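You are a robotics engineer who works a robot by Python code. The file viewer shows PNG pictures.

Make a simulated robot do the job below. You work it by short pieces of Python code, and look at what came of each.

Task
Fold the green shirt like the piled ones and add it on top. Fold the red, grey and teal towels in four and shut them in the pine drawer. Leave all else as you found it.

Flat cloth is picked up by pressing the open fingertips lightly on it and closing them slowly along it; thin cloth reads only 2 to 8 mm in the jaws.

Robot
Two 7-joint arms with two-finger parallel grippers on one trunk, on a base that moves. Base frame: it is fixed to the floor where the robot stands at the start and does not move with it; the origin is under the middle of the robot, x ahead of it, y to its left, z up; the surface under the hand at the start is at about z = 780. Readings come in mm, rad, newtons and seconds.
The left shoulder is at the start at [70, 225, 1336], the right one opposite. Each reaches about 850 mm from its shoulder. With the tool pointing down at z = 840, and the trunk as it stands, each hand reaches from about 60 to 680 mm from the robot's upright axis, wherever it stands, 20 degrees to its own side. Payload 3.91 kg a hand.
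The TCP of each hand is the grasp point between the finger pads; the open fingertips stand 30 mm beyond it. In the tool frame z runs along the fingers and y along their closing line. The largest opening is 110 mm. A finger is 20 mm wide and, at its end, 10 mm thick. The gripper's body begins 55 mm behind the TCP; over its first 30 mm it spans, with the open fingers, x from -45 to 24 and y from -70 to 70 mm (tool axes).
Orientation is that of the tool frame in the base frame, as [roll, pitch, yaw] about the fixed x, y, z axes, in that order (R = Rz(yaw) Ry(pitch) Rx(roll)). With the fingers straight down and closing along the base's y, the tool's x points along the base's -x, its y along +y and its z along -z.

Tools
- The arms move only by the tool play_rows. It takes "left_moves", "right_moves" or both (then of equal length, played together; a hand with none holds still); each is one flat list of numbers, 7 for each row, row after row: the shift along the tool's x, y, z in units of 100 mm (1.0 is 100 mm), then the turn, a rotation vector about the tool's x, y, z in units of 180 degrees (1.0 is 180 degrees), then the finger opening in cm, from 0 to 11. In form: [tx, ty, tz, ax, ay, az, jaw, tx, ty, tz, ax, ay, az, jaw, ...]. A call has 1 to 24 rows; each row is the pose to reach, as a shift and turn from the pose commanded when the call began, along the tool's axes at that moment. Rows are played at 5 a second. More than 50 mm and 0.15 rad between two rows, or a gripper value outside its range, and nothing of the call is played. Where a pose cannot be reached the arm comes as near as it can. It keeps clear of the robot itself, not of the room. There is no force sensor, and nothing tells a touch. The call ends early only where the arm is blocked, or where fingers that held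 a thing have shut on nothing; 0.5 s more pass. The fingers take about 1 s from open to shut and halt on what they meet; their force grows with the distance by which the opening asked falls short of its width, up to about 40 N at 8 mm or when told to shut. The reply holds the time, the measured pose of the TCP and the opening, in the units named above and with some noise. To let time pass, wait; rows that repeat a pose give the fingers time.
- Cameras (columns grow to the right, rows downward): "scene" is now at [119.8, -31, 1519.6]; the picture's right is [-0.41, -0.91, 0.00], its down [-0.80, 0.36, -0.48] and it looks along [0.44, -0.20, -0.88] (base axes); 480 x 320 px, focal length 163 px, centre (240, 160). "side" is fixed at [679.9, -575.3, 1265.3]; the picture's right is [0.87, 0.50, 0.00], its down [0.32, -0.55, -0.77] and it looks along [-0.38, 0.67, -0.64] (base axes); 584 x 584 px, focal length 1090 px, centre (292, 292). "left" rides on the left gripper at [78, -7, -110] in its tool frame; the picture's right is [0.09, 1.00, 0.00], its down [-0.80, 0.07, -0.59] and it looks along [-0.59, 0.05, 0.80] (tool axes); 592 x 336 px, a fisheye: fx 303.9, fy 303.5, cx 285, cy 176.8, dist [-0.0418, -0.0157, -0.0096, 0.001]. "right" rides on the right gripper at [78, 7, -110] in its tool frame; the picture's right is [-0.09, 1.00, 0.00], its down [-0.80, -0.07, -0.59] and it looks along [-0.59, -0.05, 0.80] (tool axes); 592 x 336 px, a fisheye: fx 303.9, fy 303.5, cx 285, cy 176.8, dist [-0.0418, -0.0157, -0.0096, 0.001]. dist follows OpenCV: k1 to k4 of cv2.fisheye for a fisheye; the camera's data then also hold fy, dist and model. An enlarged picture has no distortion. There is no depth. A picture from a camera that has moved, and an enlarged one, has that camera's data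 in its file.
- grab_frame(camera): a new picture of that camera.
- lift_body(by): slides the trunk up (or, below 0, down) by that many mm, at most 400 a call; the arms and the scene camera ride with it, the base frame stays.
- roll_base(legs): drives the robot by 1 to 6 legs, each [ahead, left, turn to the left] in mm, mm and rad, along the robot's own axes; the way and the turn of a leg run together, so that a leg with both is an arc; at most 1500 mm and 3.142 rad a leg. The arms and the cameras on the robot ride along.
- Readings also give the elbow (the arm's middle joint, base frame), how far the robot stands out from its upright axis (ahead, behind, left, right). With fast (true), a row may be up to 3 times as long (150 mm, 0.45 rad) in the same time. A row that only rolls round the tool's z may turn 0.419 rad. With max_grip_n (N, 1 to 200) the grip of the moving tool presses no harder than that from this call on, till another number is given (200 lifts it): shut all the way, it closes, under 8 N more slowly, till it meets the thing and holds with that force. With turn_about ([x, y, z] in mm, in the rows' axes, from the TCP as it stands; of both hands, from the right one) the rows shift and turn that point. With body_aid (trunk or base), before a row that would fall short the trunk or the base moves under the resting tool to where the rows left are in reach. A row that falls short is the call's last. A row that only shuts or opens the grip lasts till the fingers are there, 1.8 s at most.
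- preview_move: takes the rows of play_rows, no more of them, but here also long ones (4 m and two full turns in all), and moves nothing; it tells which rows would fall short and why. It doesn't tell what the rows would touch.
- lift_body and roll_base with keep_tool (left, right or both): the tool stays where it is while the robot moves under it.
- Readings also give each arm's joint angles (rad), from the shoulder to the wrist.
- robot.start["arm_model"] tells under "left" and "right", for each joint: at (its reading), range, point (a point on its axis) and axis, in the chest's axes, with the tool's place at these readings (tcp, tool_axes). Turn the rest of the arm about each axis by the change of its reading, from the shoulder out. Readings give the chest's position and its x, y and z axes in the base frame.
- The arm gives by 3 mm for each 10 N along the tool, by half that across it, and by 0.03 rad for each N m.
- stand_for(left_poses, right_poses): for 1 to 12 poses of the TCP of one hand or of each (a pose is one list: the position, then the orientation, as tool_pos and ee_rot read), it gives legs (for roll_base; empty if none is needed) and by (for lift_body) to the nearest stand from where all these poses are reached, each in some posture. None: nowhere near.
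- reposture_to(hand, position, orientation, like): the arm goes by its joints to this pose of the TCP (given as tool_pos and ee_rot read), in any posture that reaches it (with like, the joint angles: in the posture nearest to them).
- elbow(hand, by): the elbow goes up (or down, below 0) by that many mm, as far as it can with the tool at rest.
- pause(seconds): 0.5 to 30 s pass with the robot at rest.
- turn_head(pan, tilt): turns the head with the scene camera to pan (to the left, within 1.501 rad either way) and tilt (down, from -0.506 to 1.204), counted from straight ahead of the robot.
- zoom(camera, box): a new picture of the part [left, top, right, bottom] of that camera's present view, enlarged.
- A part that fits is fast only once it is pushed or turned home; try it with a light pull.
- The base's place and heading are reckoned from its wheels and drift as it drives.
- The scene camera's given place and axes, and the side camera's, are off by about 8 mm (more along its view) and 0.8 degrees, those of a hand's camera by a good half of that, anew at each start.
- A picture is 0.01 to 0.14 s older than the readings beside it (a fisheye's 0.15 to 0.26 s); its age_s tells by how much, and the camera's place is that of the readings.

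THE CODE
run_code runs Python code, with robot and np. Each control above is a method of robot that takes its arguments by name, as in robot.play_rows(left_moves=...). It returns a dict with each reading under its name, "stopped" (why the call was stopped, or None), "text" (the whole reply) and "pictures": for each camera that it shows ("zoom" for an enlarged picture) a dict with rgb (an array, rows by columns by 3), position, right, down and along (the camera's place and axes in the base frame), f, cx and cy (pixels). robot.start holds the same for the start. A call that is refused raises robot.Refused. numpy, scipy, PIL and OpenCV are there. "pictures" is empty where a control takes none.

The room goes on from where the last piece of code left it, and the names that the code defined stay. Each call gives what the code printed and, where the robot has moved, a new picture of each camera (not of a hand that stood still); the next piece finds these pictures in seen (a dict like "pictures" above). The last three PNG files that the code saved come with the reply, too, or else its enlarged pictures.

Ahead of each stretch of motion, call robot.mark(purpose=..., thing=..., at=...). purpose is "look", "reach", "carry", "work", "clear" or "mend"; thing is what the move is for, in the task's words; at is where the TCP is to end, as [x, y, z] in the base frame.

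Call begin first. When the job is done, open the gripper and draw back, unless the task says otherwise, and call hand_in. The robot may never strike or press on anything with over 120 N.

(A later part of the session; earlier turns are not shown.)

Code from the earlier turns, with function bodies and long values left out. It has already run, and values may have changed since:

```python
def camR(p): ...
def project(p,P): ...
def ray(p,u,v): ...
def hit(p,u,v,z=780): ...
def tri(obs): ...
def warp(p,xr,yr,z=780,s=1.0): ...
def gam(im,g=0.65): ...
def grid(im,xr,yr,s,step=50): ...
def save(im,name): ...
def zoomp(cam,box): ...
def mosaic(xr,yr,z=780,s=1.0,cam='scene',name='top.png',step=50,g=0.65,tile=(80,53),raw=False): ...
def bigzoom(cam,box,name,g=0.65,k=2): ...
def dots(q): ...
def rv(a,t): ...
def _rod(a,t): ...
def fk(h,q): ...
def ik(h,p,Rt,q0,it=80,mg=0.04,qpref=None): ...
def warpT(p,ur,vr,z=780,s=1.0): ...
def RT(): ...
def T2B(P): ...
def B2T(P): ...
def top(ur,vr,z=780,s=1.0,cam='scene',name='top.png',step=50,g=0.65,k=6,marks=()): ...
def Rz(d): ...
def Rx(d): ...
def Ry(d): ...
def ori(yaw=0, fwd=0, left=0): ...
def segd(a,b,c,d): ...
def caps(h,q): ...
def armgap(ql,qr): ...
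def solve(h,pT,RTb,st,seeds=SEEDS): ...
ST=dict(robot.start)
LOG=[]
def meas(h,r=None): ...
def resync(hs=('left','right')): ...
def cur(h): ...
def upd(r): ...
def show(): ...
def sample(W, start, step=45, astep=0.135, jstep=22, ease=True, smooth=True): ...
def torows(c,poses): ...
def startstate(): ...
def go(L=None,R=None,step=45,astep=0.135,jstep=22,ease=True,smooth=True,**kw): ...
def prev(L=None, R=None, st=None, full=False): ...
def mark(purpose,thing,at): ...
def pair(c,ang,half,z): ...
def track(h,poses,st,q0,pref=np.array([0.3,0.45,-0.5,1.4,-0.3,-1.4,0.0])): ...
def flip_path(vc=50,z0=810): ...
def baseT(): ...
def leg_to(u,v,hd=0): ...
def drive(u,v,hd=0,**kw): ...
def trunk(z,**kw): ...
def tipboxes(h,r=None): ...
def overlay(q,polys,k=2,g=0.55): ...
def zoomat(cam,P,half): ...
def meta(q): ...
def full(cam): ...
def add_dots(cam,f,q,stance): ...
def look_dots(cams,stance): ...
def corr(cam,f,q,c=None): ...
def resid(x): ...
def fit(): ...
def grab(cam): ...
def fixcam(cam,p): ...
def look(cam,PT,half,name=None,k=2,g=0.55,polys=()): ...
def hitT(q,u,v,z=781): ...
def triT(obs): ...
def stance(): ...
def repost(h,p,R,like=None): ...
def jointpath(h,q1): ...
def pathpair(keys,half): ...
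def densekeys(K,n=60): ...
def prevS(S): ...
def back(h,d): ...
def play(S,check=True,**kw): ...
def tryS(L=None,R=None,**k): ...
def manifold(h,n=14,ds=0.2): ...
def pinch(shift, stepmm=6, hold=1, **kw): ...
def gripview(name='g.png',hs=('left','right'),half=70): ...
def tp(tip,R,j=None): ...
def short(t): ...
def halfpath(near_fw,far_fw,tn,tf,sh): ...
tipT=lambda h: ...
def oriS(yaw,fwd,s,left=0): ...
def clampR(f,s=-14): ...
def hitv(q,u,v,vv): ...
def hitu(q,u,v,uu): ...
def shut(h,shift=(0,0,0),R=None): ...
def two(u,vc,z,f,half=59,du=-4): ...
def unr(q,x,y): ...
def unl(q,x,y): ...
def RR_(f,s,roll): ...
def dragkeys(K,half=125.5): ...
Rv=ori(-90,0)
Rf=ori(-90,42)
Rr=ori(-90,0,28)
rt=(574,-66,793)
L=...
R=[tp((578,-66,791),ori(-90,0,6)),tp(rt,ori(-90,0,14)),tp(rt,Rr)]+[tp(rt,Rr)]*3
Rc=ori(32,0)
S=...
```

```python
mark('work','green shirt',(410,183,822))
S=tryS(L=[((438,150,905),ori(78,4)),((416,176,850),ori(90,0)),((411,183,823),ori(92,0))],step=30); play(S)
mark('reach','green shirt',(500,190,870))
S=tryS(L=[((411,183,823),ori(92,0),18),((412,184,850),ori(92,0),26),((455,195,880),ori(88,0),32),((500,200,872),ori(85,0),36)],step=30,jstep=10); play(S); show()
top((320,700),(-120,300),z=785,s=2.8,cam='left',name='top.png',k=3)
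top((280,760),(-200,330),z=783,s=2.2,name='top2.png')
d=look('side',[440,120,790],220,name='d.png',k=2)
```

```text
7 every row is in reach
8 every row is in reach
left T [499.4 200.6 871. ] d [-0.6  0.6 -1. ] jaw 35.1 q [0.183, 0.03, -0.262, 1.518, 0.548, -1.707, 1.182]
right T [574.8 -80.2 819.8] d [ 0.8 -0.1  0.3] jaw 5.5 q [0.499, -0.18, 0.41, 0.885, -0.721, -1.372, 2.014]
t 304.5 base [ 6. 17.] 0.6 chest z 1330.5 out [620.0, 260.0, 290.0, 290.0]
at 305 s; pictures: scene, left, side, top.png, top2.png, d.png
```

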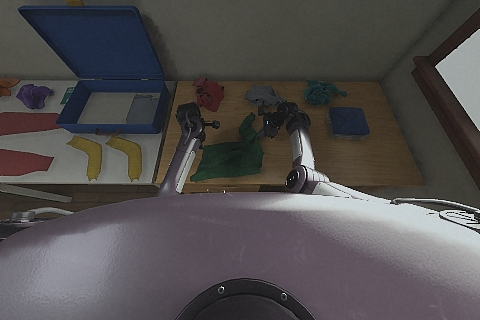

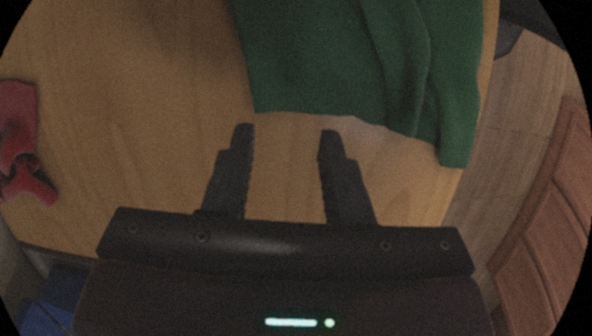

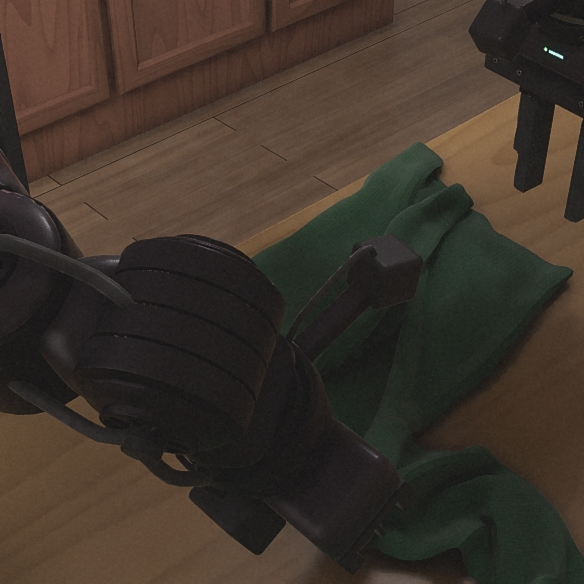

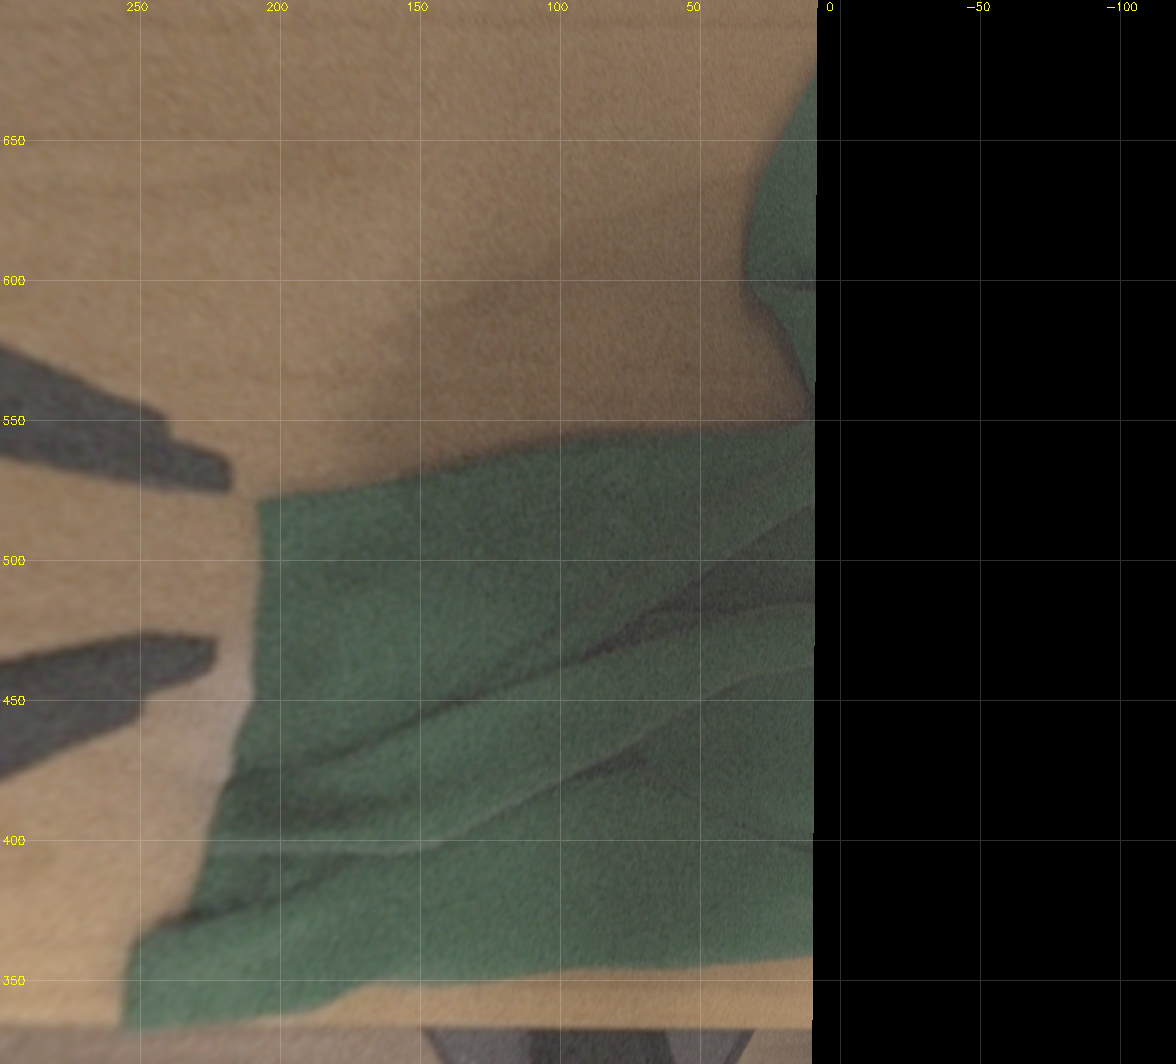

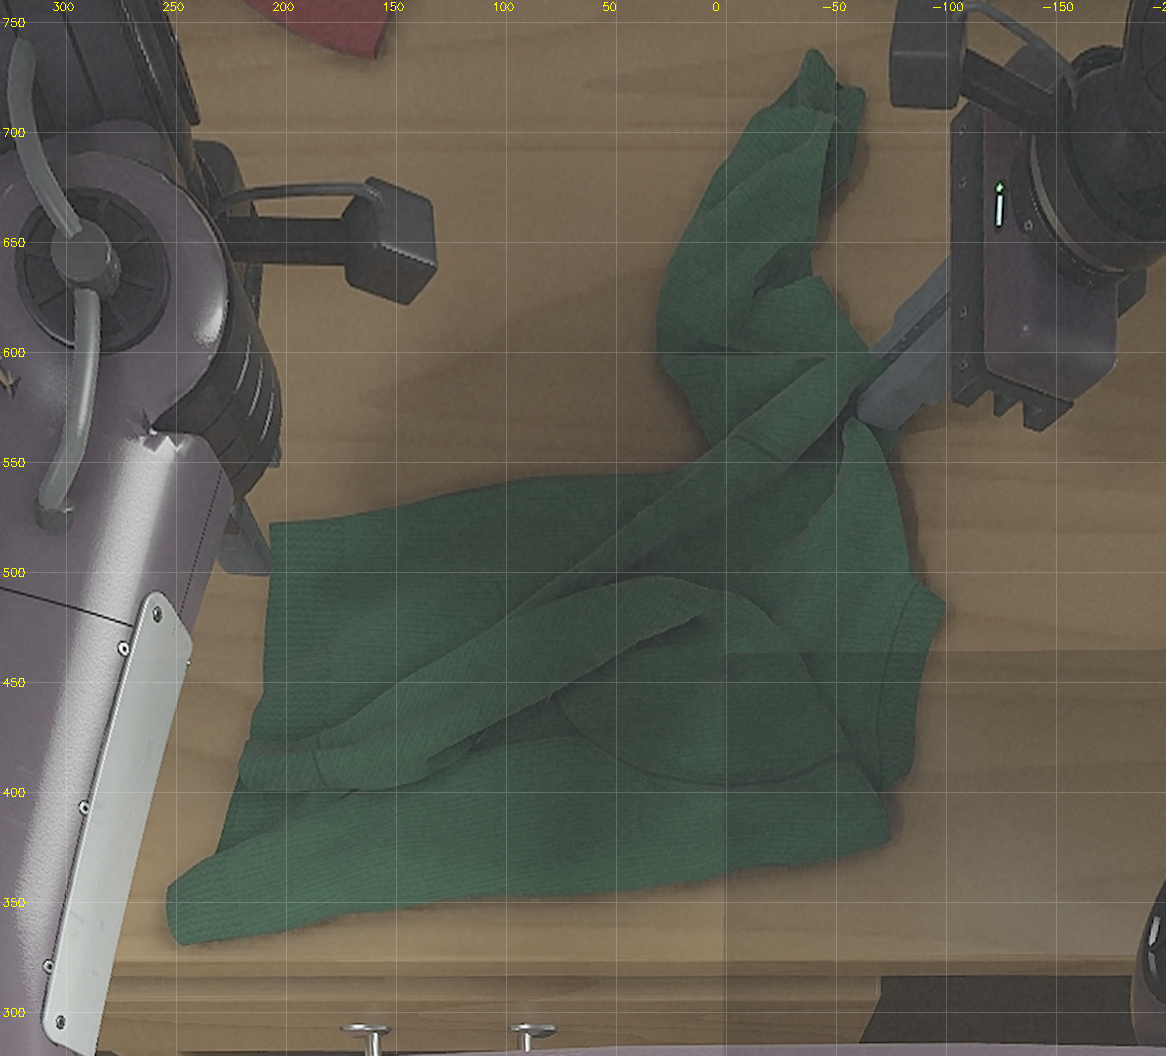

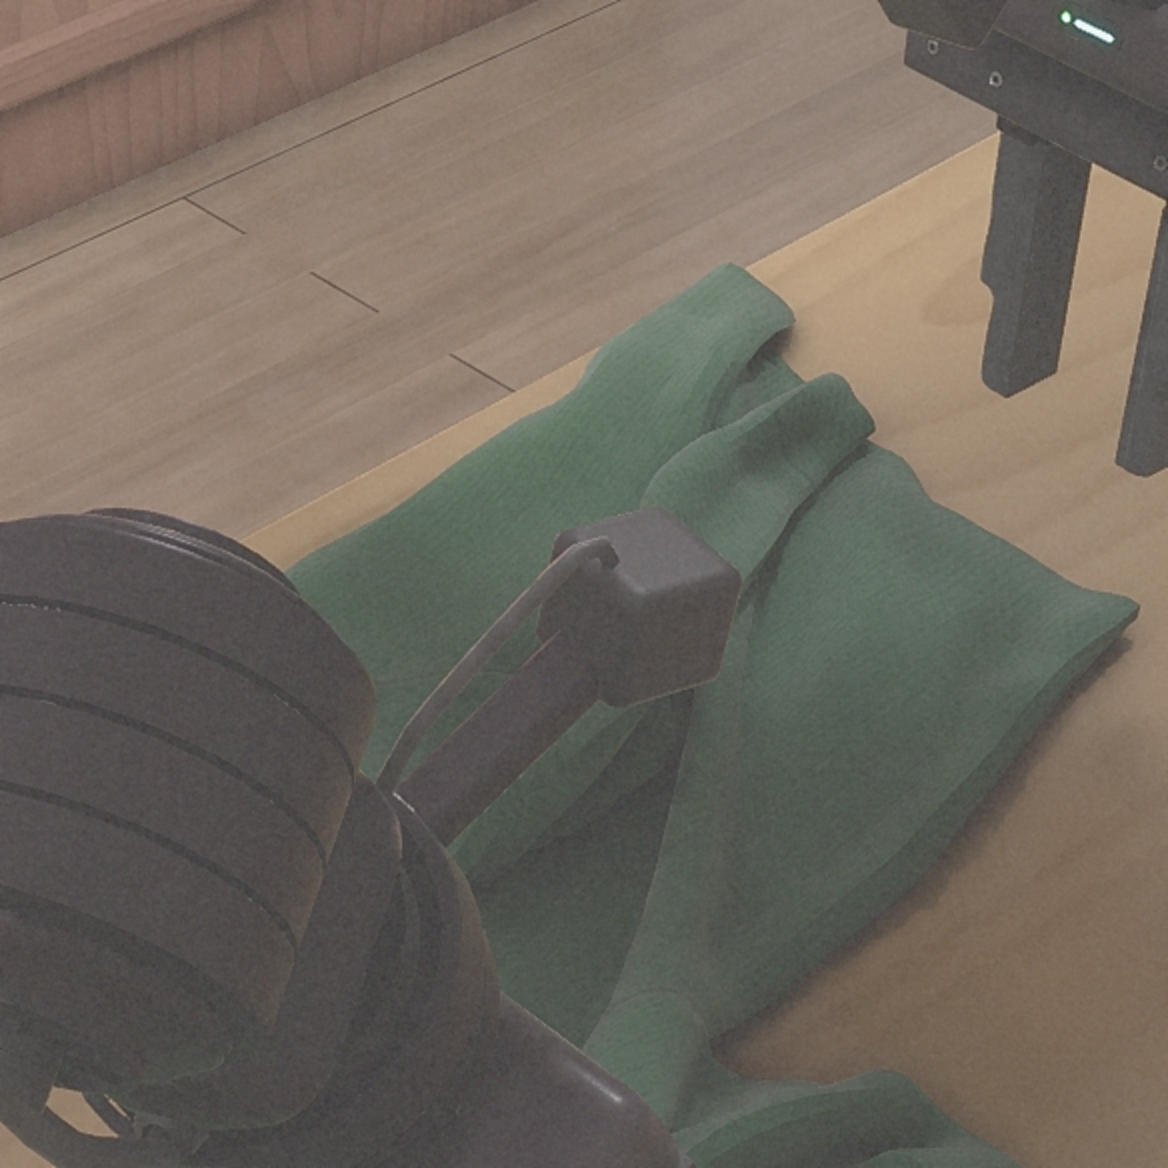

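```python
mark('reach','green shirt',(511,189,810))
Rc=ori(90,0)
S=tryS(L=[((509,191,835),Rc,36),((511,189,810.3),Rc,36)],step=25); play(S)
pinch({'left':(0,0,0)},stepmm=7); show()
gripview(hs=('left',))
if ST['left_gripper_width']>1.5:
    mark('work','green shirt',(535,250,835))
    L=[((516,205,830),Rc),((528,232,842),Rc),((538,252,838),Rc)]
    R=[tp((574,-62,802),ori(-90,0,22)),tp((578,-48,812),ori(-90,0,14)),tp((582,-32,808),ori(-90,0,8))]
    S=tryS(L,R,step=16); play(S); show()
top((280,760),(-200,330),z=783,s=2.2,name='top2.png')
d=look('side',[440,120,790],240,name='d.png',k=2)
```

```text
4 every row is in reach
left T [510.8 188.8 812.5] d [-0.2 -0.2  2.2] jaw 3.1 q [0.22, -0.077, -0.188, 1.29, 0.552, -1.503, 1.21]
right T [574.7 -80.3 820. ] d [ 0.7 -0.2  0.5] jaw 5.5 q [0.501, -0.178, 0.408, 0.88, -0.719, -1.37, 2.012]
t 313.6 base [ 6. 17.] 0.6 chest z 1330.5 out [620.0, 260.0, 280.0, 290.0]
7 every row is in reach
left T [537.1 252.7 837.6] d [-0.9  0.7 -0.4] jaw 3.1 q [0.295, -0.016, -0.075, 1.276, 0.504, -1.567, 1.129]
right T [583. -36. 838.] d [1.  0.2 0.3] jaw 5.5 q [0.515, -0.143, -0.113, 0.939, -0.45, -1.422, 2.199]
t 315.7 base [ 6. 17.] 0.6 chest z 1330.4 out [630.0, 260.0, 280.0, 290.0]
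at 316 s; pictures: scene, right, left, side, g.png, top2.png, d.png
```

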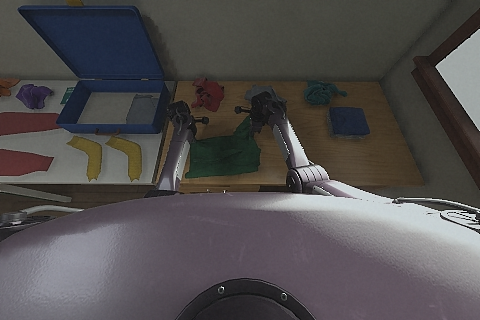

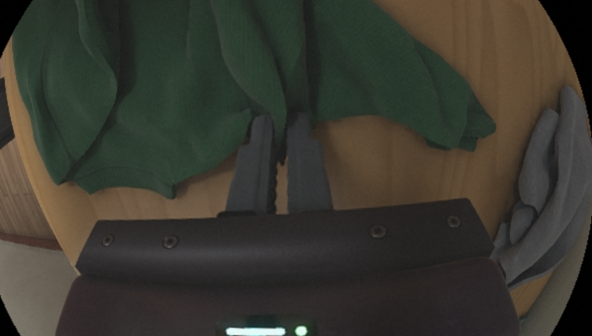

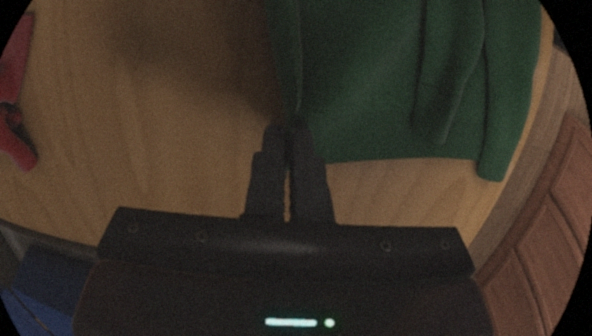

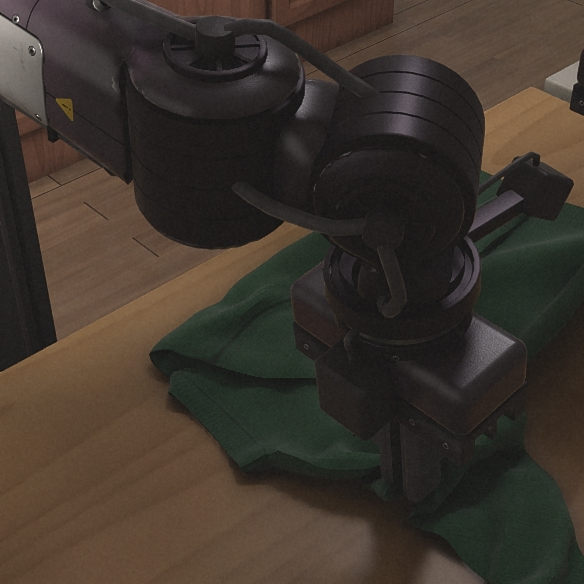

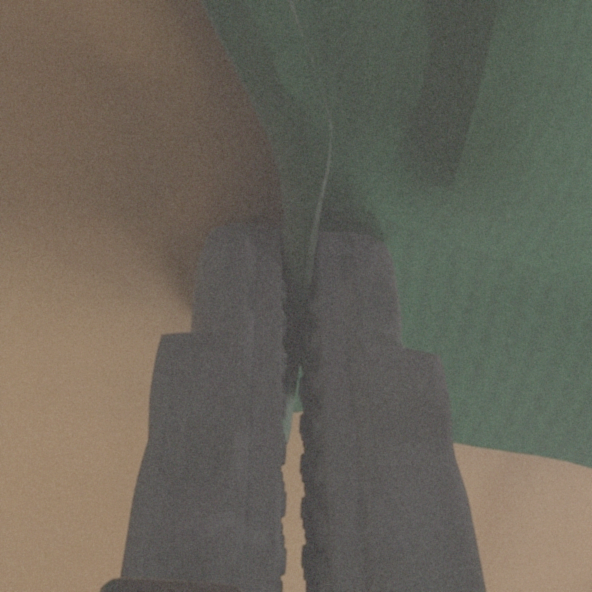

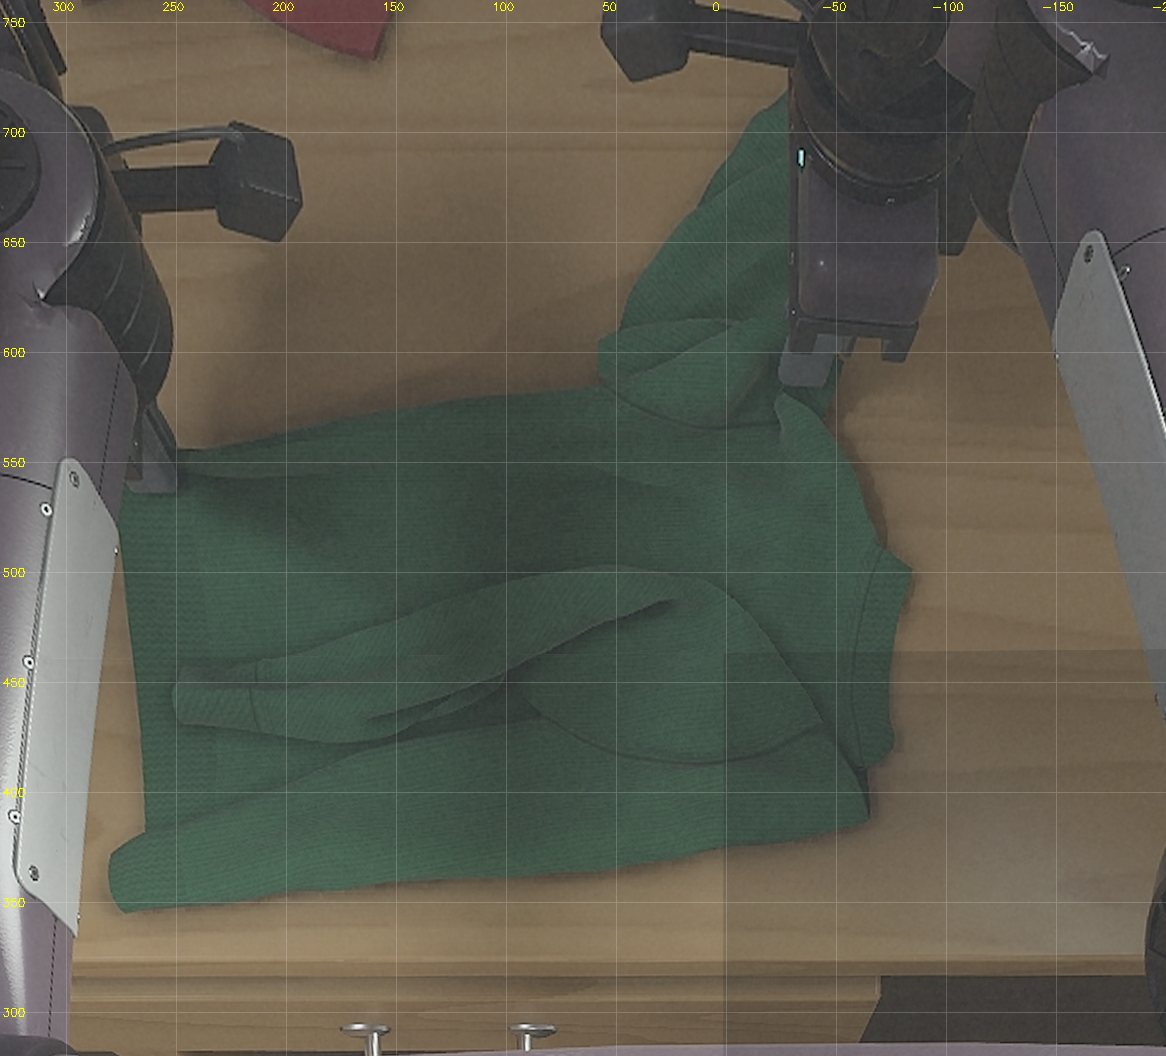

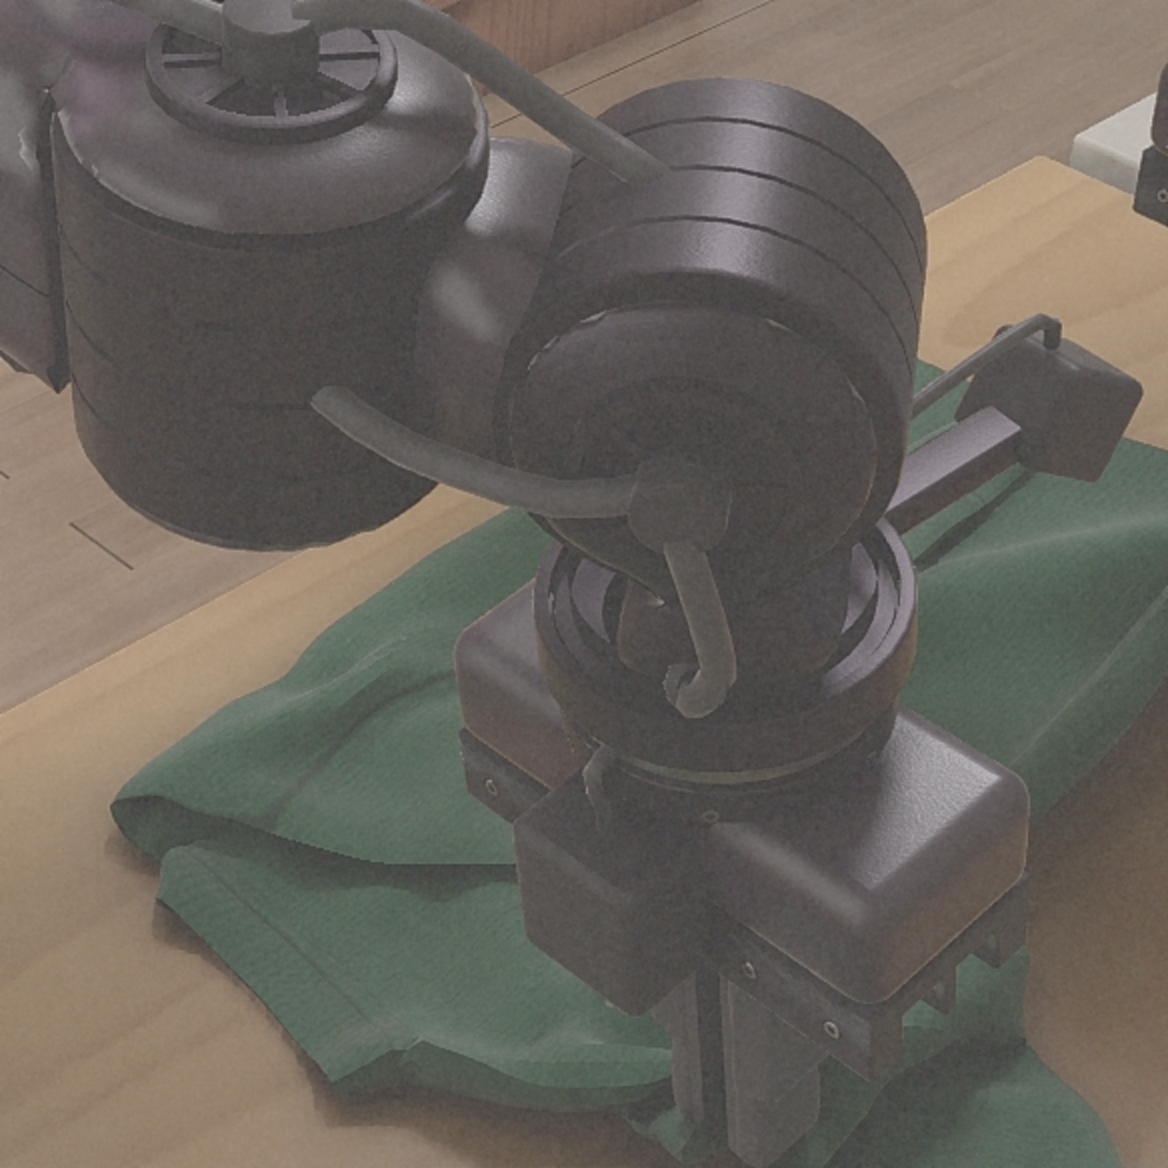

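```python
mark('work','green shirt',(467,248,819))
L=[tp((522,252,822),ori(93,12)),tp((500,250,815),ori(95,28)),tp((486,248,797),ori(96,40))]
R=[tp((565,-31,826),ori(-87,12,5)),tp((542,-32,821),ori(-85,28,2)),tp((526,-34,803),ori(-84,40,0))]
S=tryS(L,R,step=14,astep=0.1); play(S); show()
top((300,760),(-160,330),z=785,s=2.4,name='top2.png')
d=look('side',[470,120,790],250,name='d.png',k=2)
gripview(half=110)
```

```text
9 every row is in reach
left T [465.9 248.7 819.4] d [-0.9  0.7 -0.6] jaw 3.1 q [-0.344, -0.157, 0.119, 1.768, -0.033, -0.716, 1.491]
right T [507.7 -34.8 826.2] d [ 0.9 -0.8  0.2] jaw 5.5 q [0.361, 0.436, -1.196, 1.543, 0.323, -1.004, 2.433]
t 318.4 base [ 6. 17.] 0.6 chest z 1330.1 out [530.0, 260.0, 290.0, 410.0]
at 319 s; pictures: scene, right, left, side, top2.png, d.png, g.png
```

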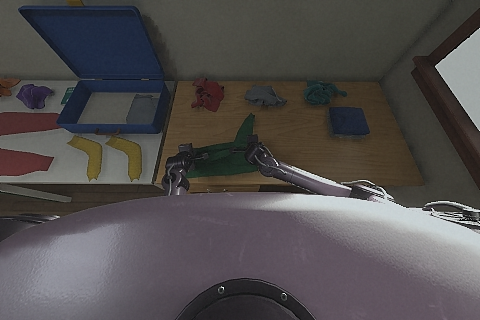

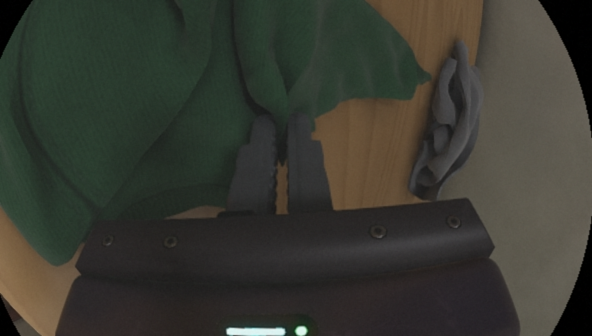

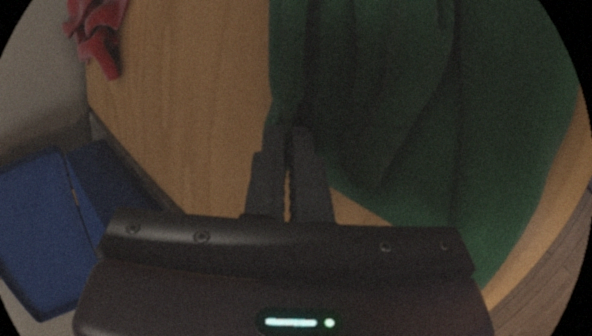

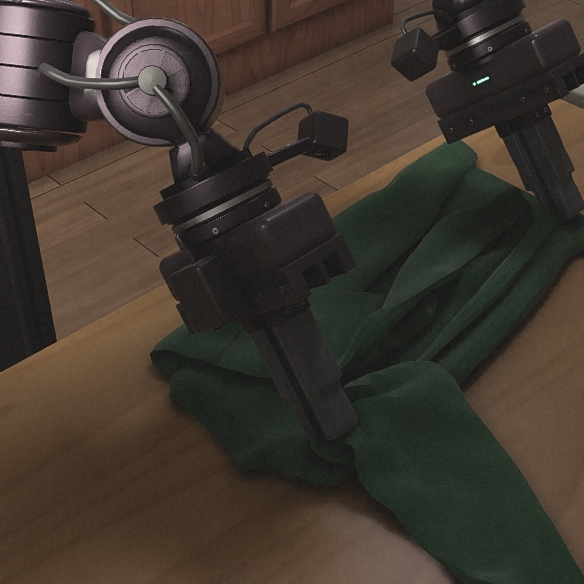

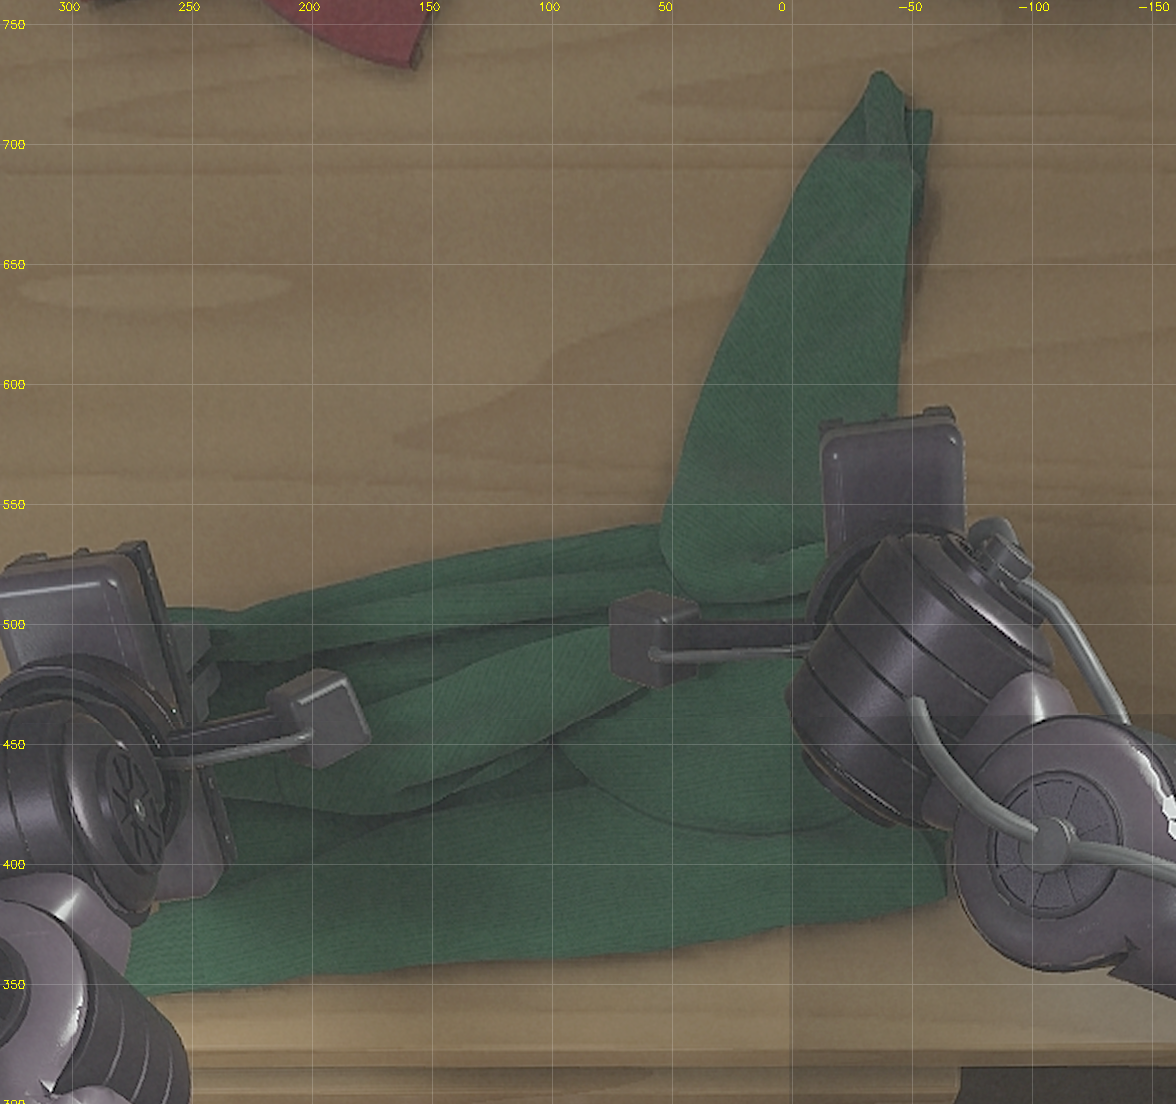

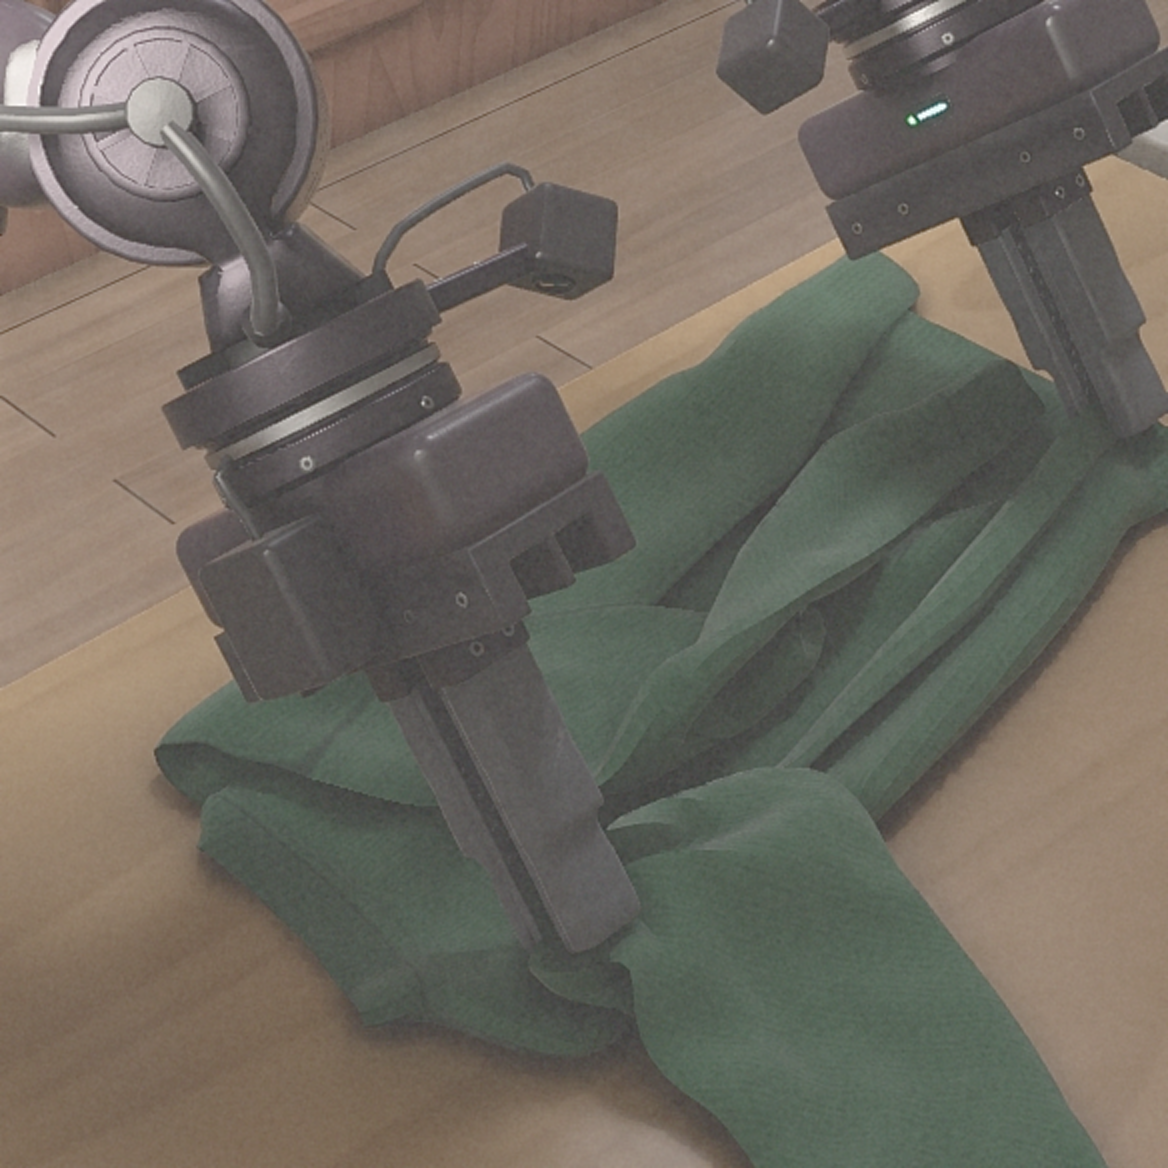

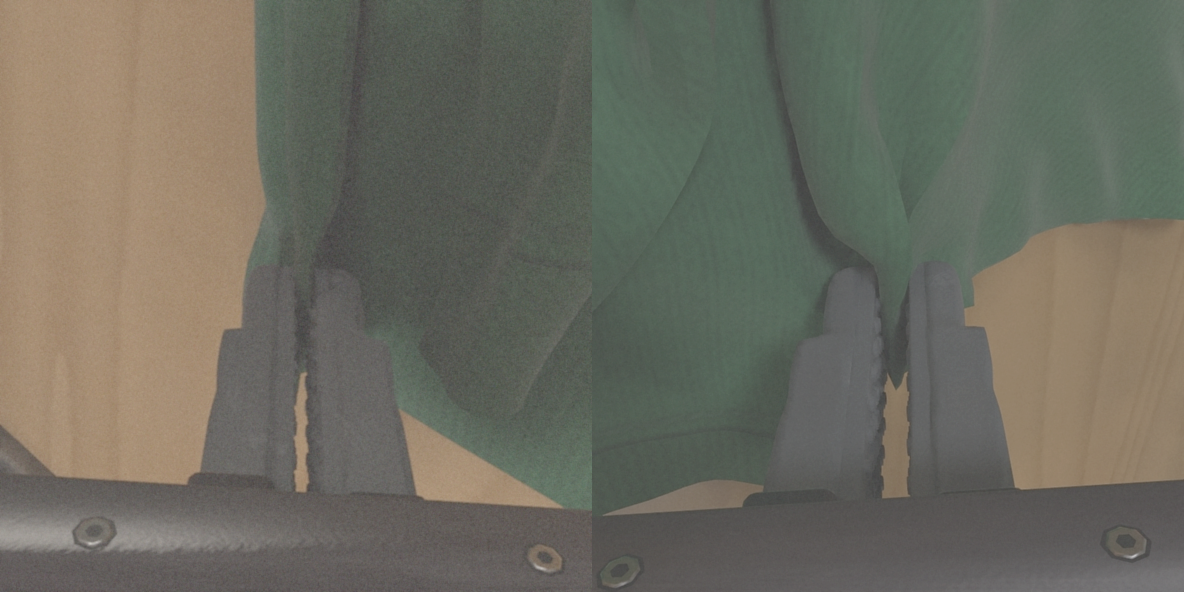

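```python
mark('clear','green shirt',(660,-25,880))
L=[tp((476,247,795),ori(96,24),16),tp((460,245,795),ori(96,8),26),tp((452,244,812),ori(94,5),28),((480,200,895),ori(70,12),40),((590,70,905),ori(25,22),52),((662,-25,868),ori(-5,28),56)]
R=[tp((517,-35,802),ori(-84,24),18),tp((503,-36,803),ori(-84,10),30),tp((497,-38,822),ori(-84,8),32),((490,-90,895),ori(-70,8),36),((480,-160,905),ori(-35,8),38),((475,-175,900),ori(-10,8),38)]
S=tryS(L,R,step=42,jstep=9)
```

```text
19 every row is in reach
at 319 s; pictures: scene, side
```

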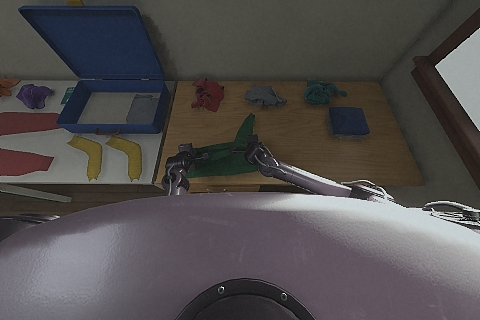

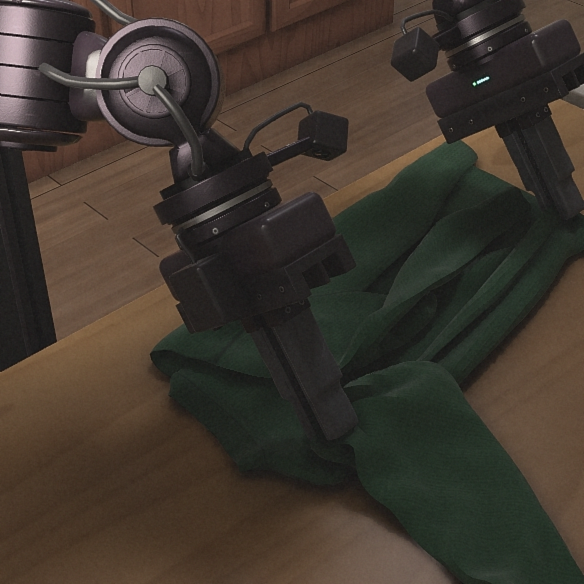

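```python
play(S); show()
top((300,780),(-160,330),z=785,s=2.4,name='top2.png')
d=look('side',[470,120,790],250,name='d.png',k=2)
a=look('left',[690,-35,790],110,name='l.png',k=2)
```

```text
left T [662.  -25.7 865.6] d [ 0.  -0.7 -2.4] jaw 56.2 q [0.77, -0.176, -0.815, 0.67, -0.145, -0.984, 0.846]
right T [ 474.8 -175.6  899.4] d [-0.2 -0.6 -0.6] jaw 37.4 q [0.094, -0.148, 0.244, 1.71, -1.171, -1.712, 1.105]
t 323.1 base [ 6. 17.] 0.6 chest z 1330.6 out [680.0, 260.0, 290.0, 310.0]
at 323 s; pictures: scene, right, left, side, top2.png, d.png, l.png
```

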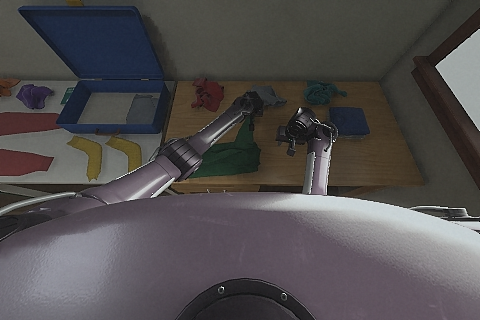

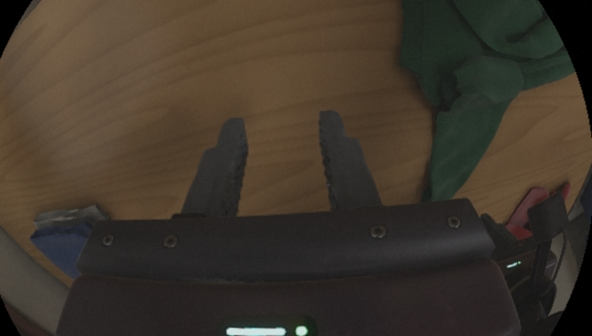

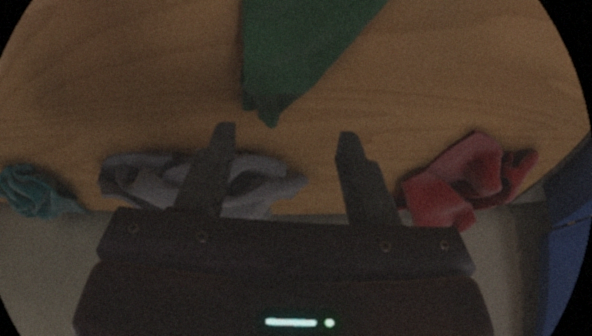

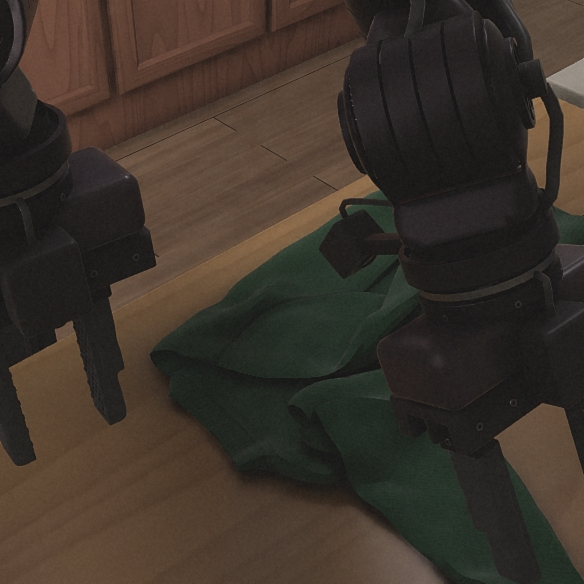

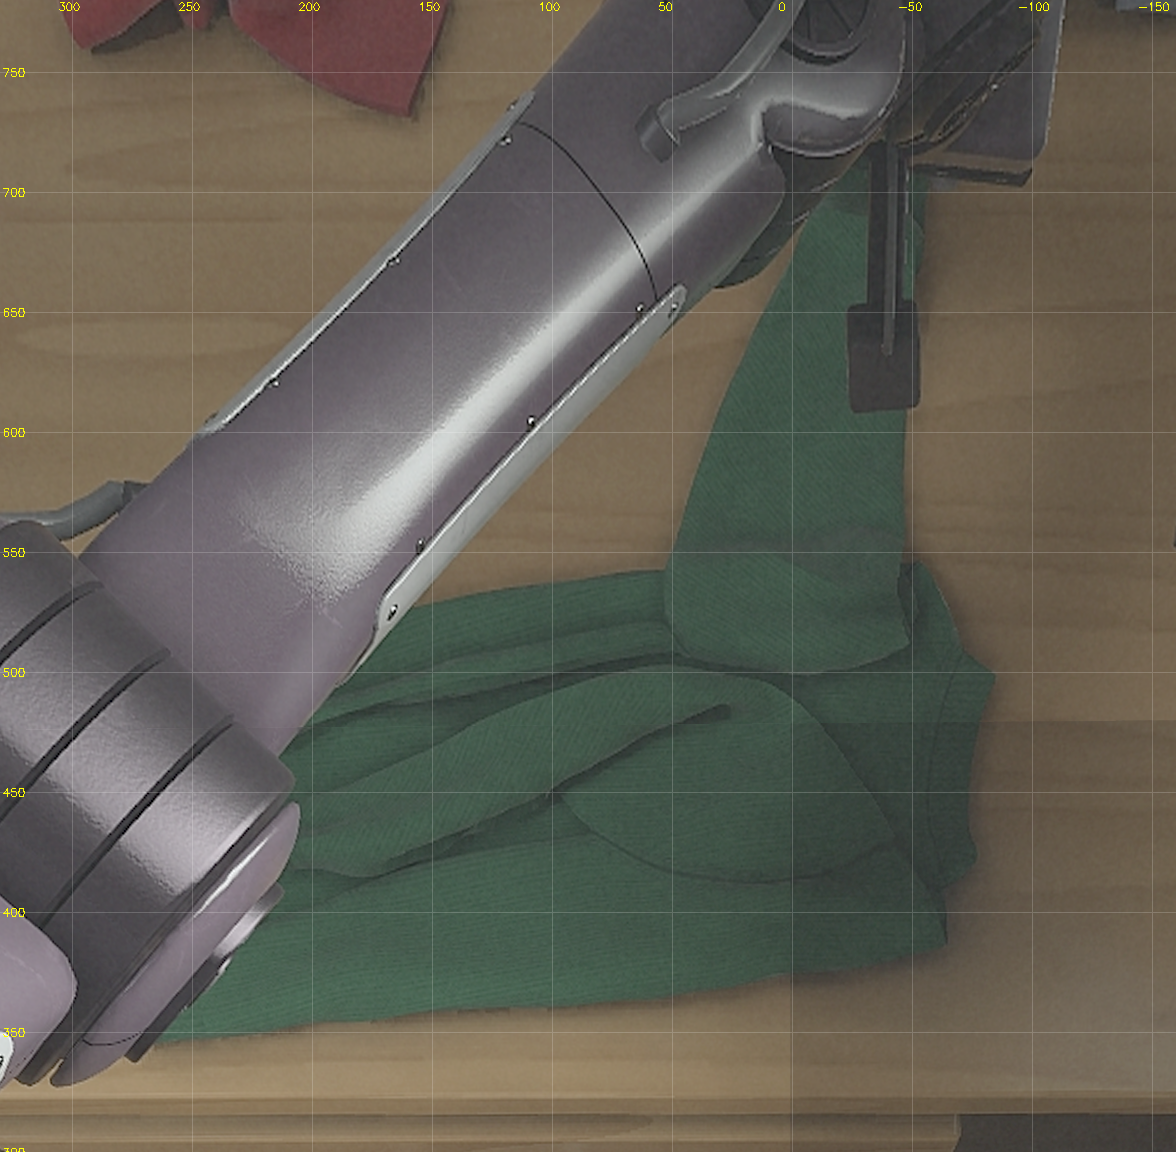

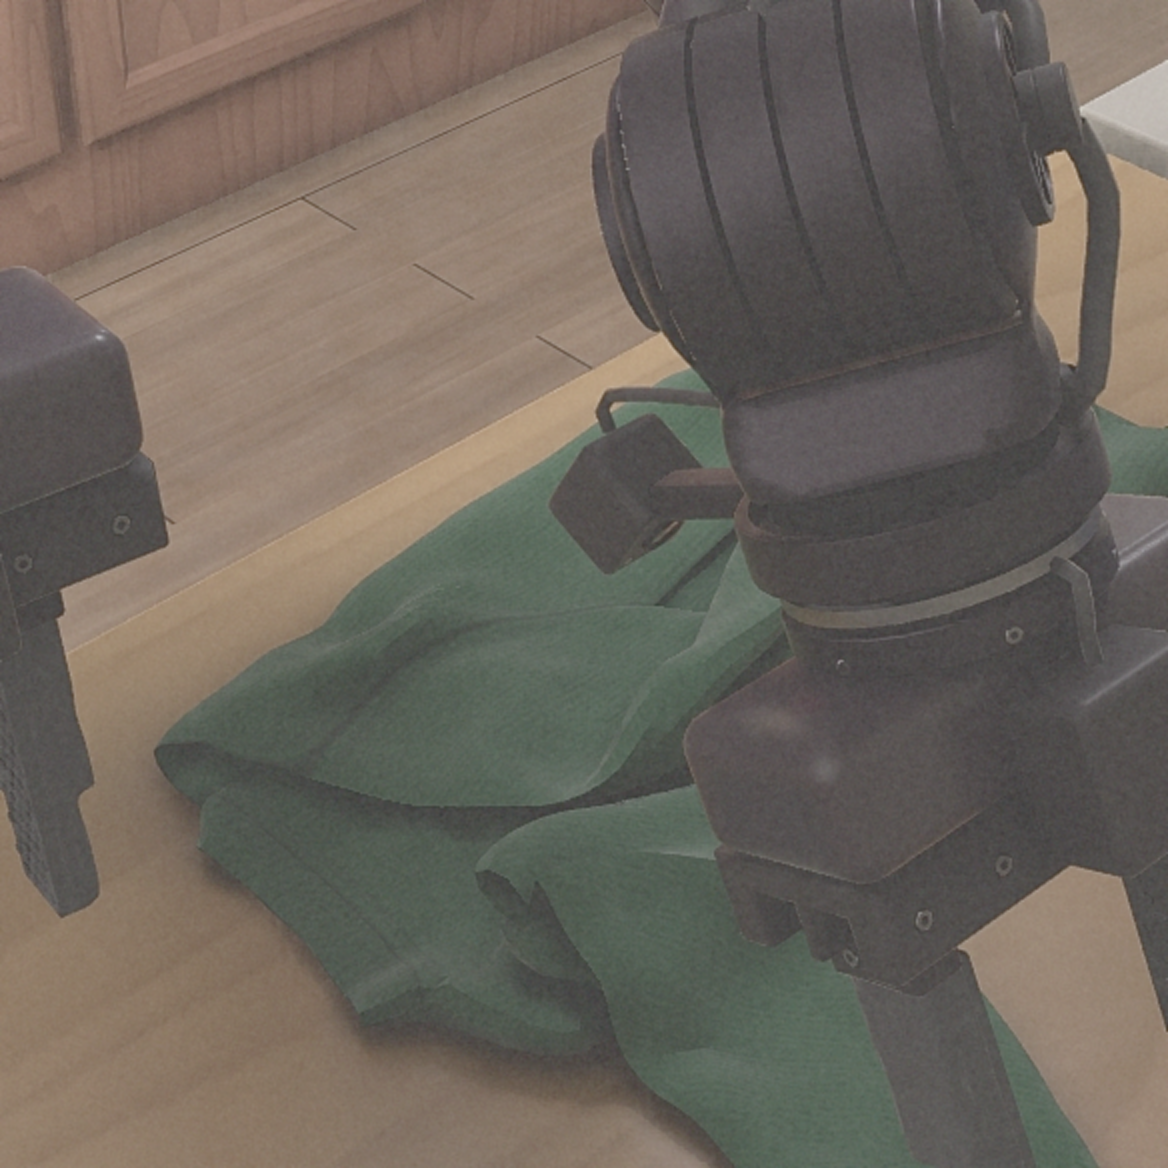

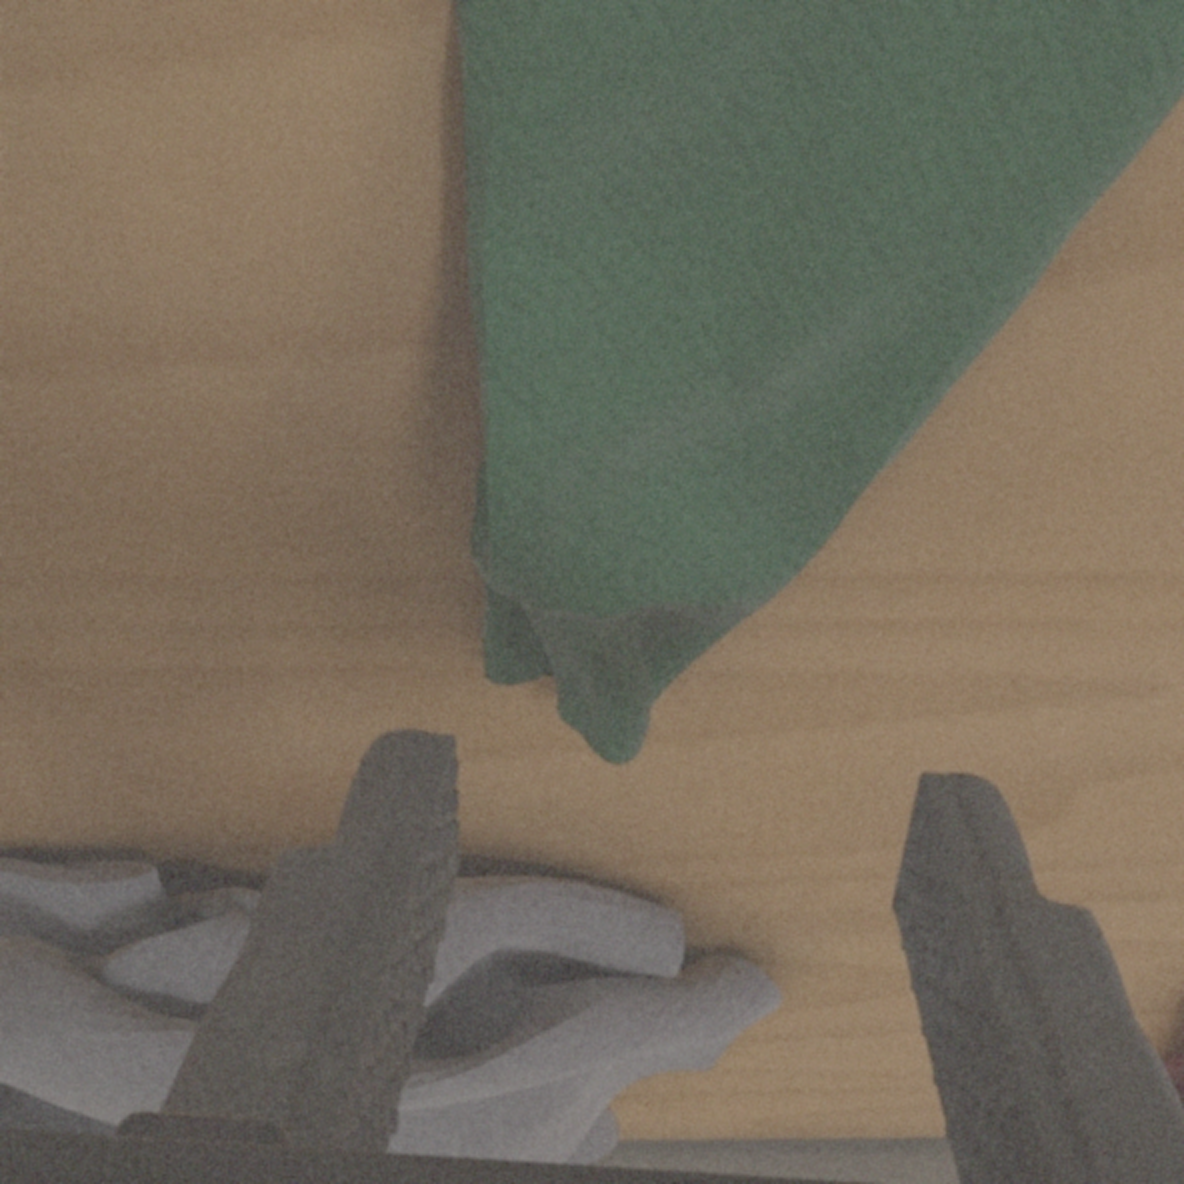

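```python
Rc=ori(-8,36)
W=[tp((684,-29,812),Rc,58),tp((692,-30,787),Rc,58)]
S=tryS(L=W,step=22)
W2=[tp((660,-22,850),ori(-4,36),0),tp((560,5,935),ori(15,28),0),tp((460,45,930),ori(50,16),0),tp((440,105,880),ori(85,8),0),tp((465,160,803),ori(95,0),0)]
print(short(prev(L=W+W2)))
```

```text
4 left hand would fall short: row 3, 4 (row 3: the arm would meet the robot's body; short by 6.0 mm and 0.0 rad; the last pose is in reach with the trunk moved by -150.0 mm; with body_aid the robot looks for a place from which the rows are in reach)
left: row 2 (row 2: the arm would meet the robot's body
at 323 s; pictures: scene, side
```

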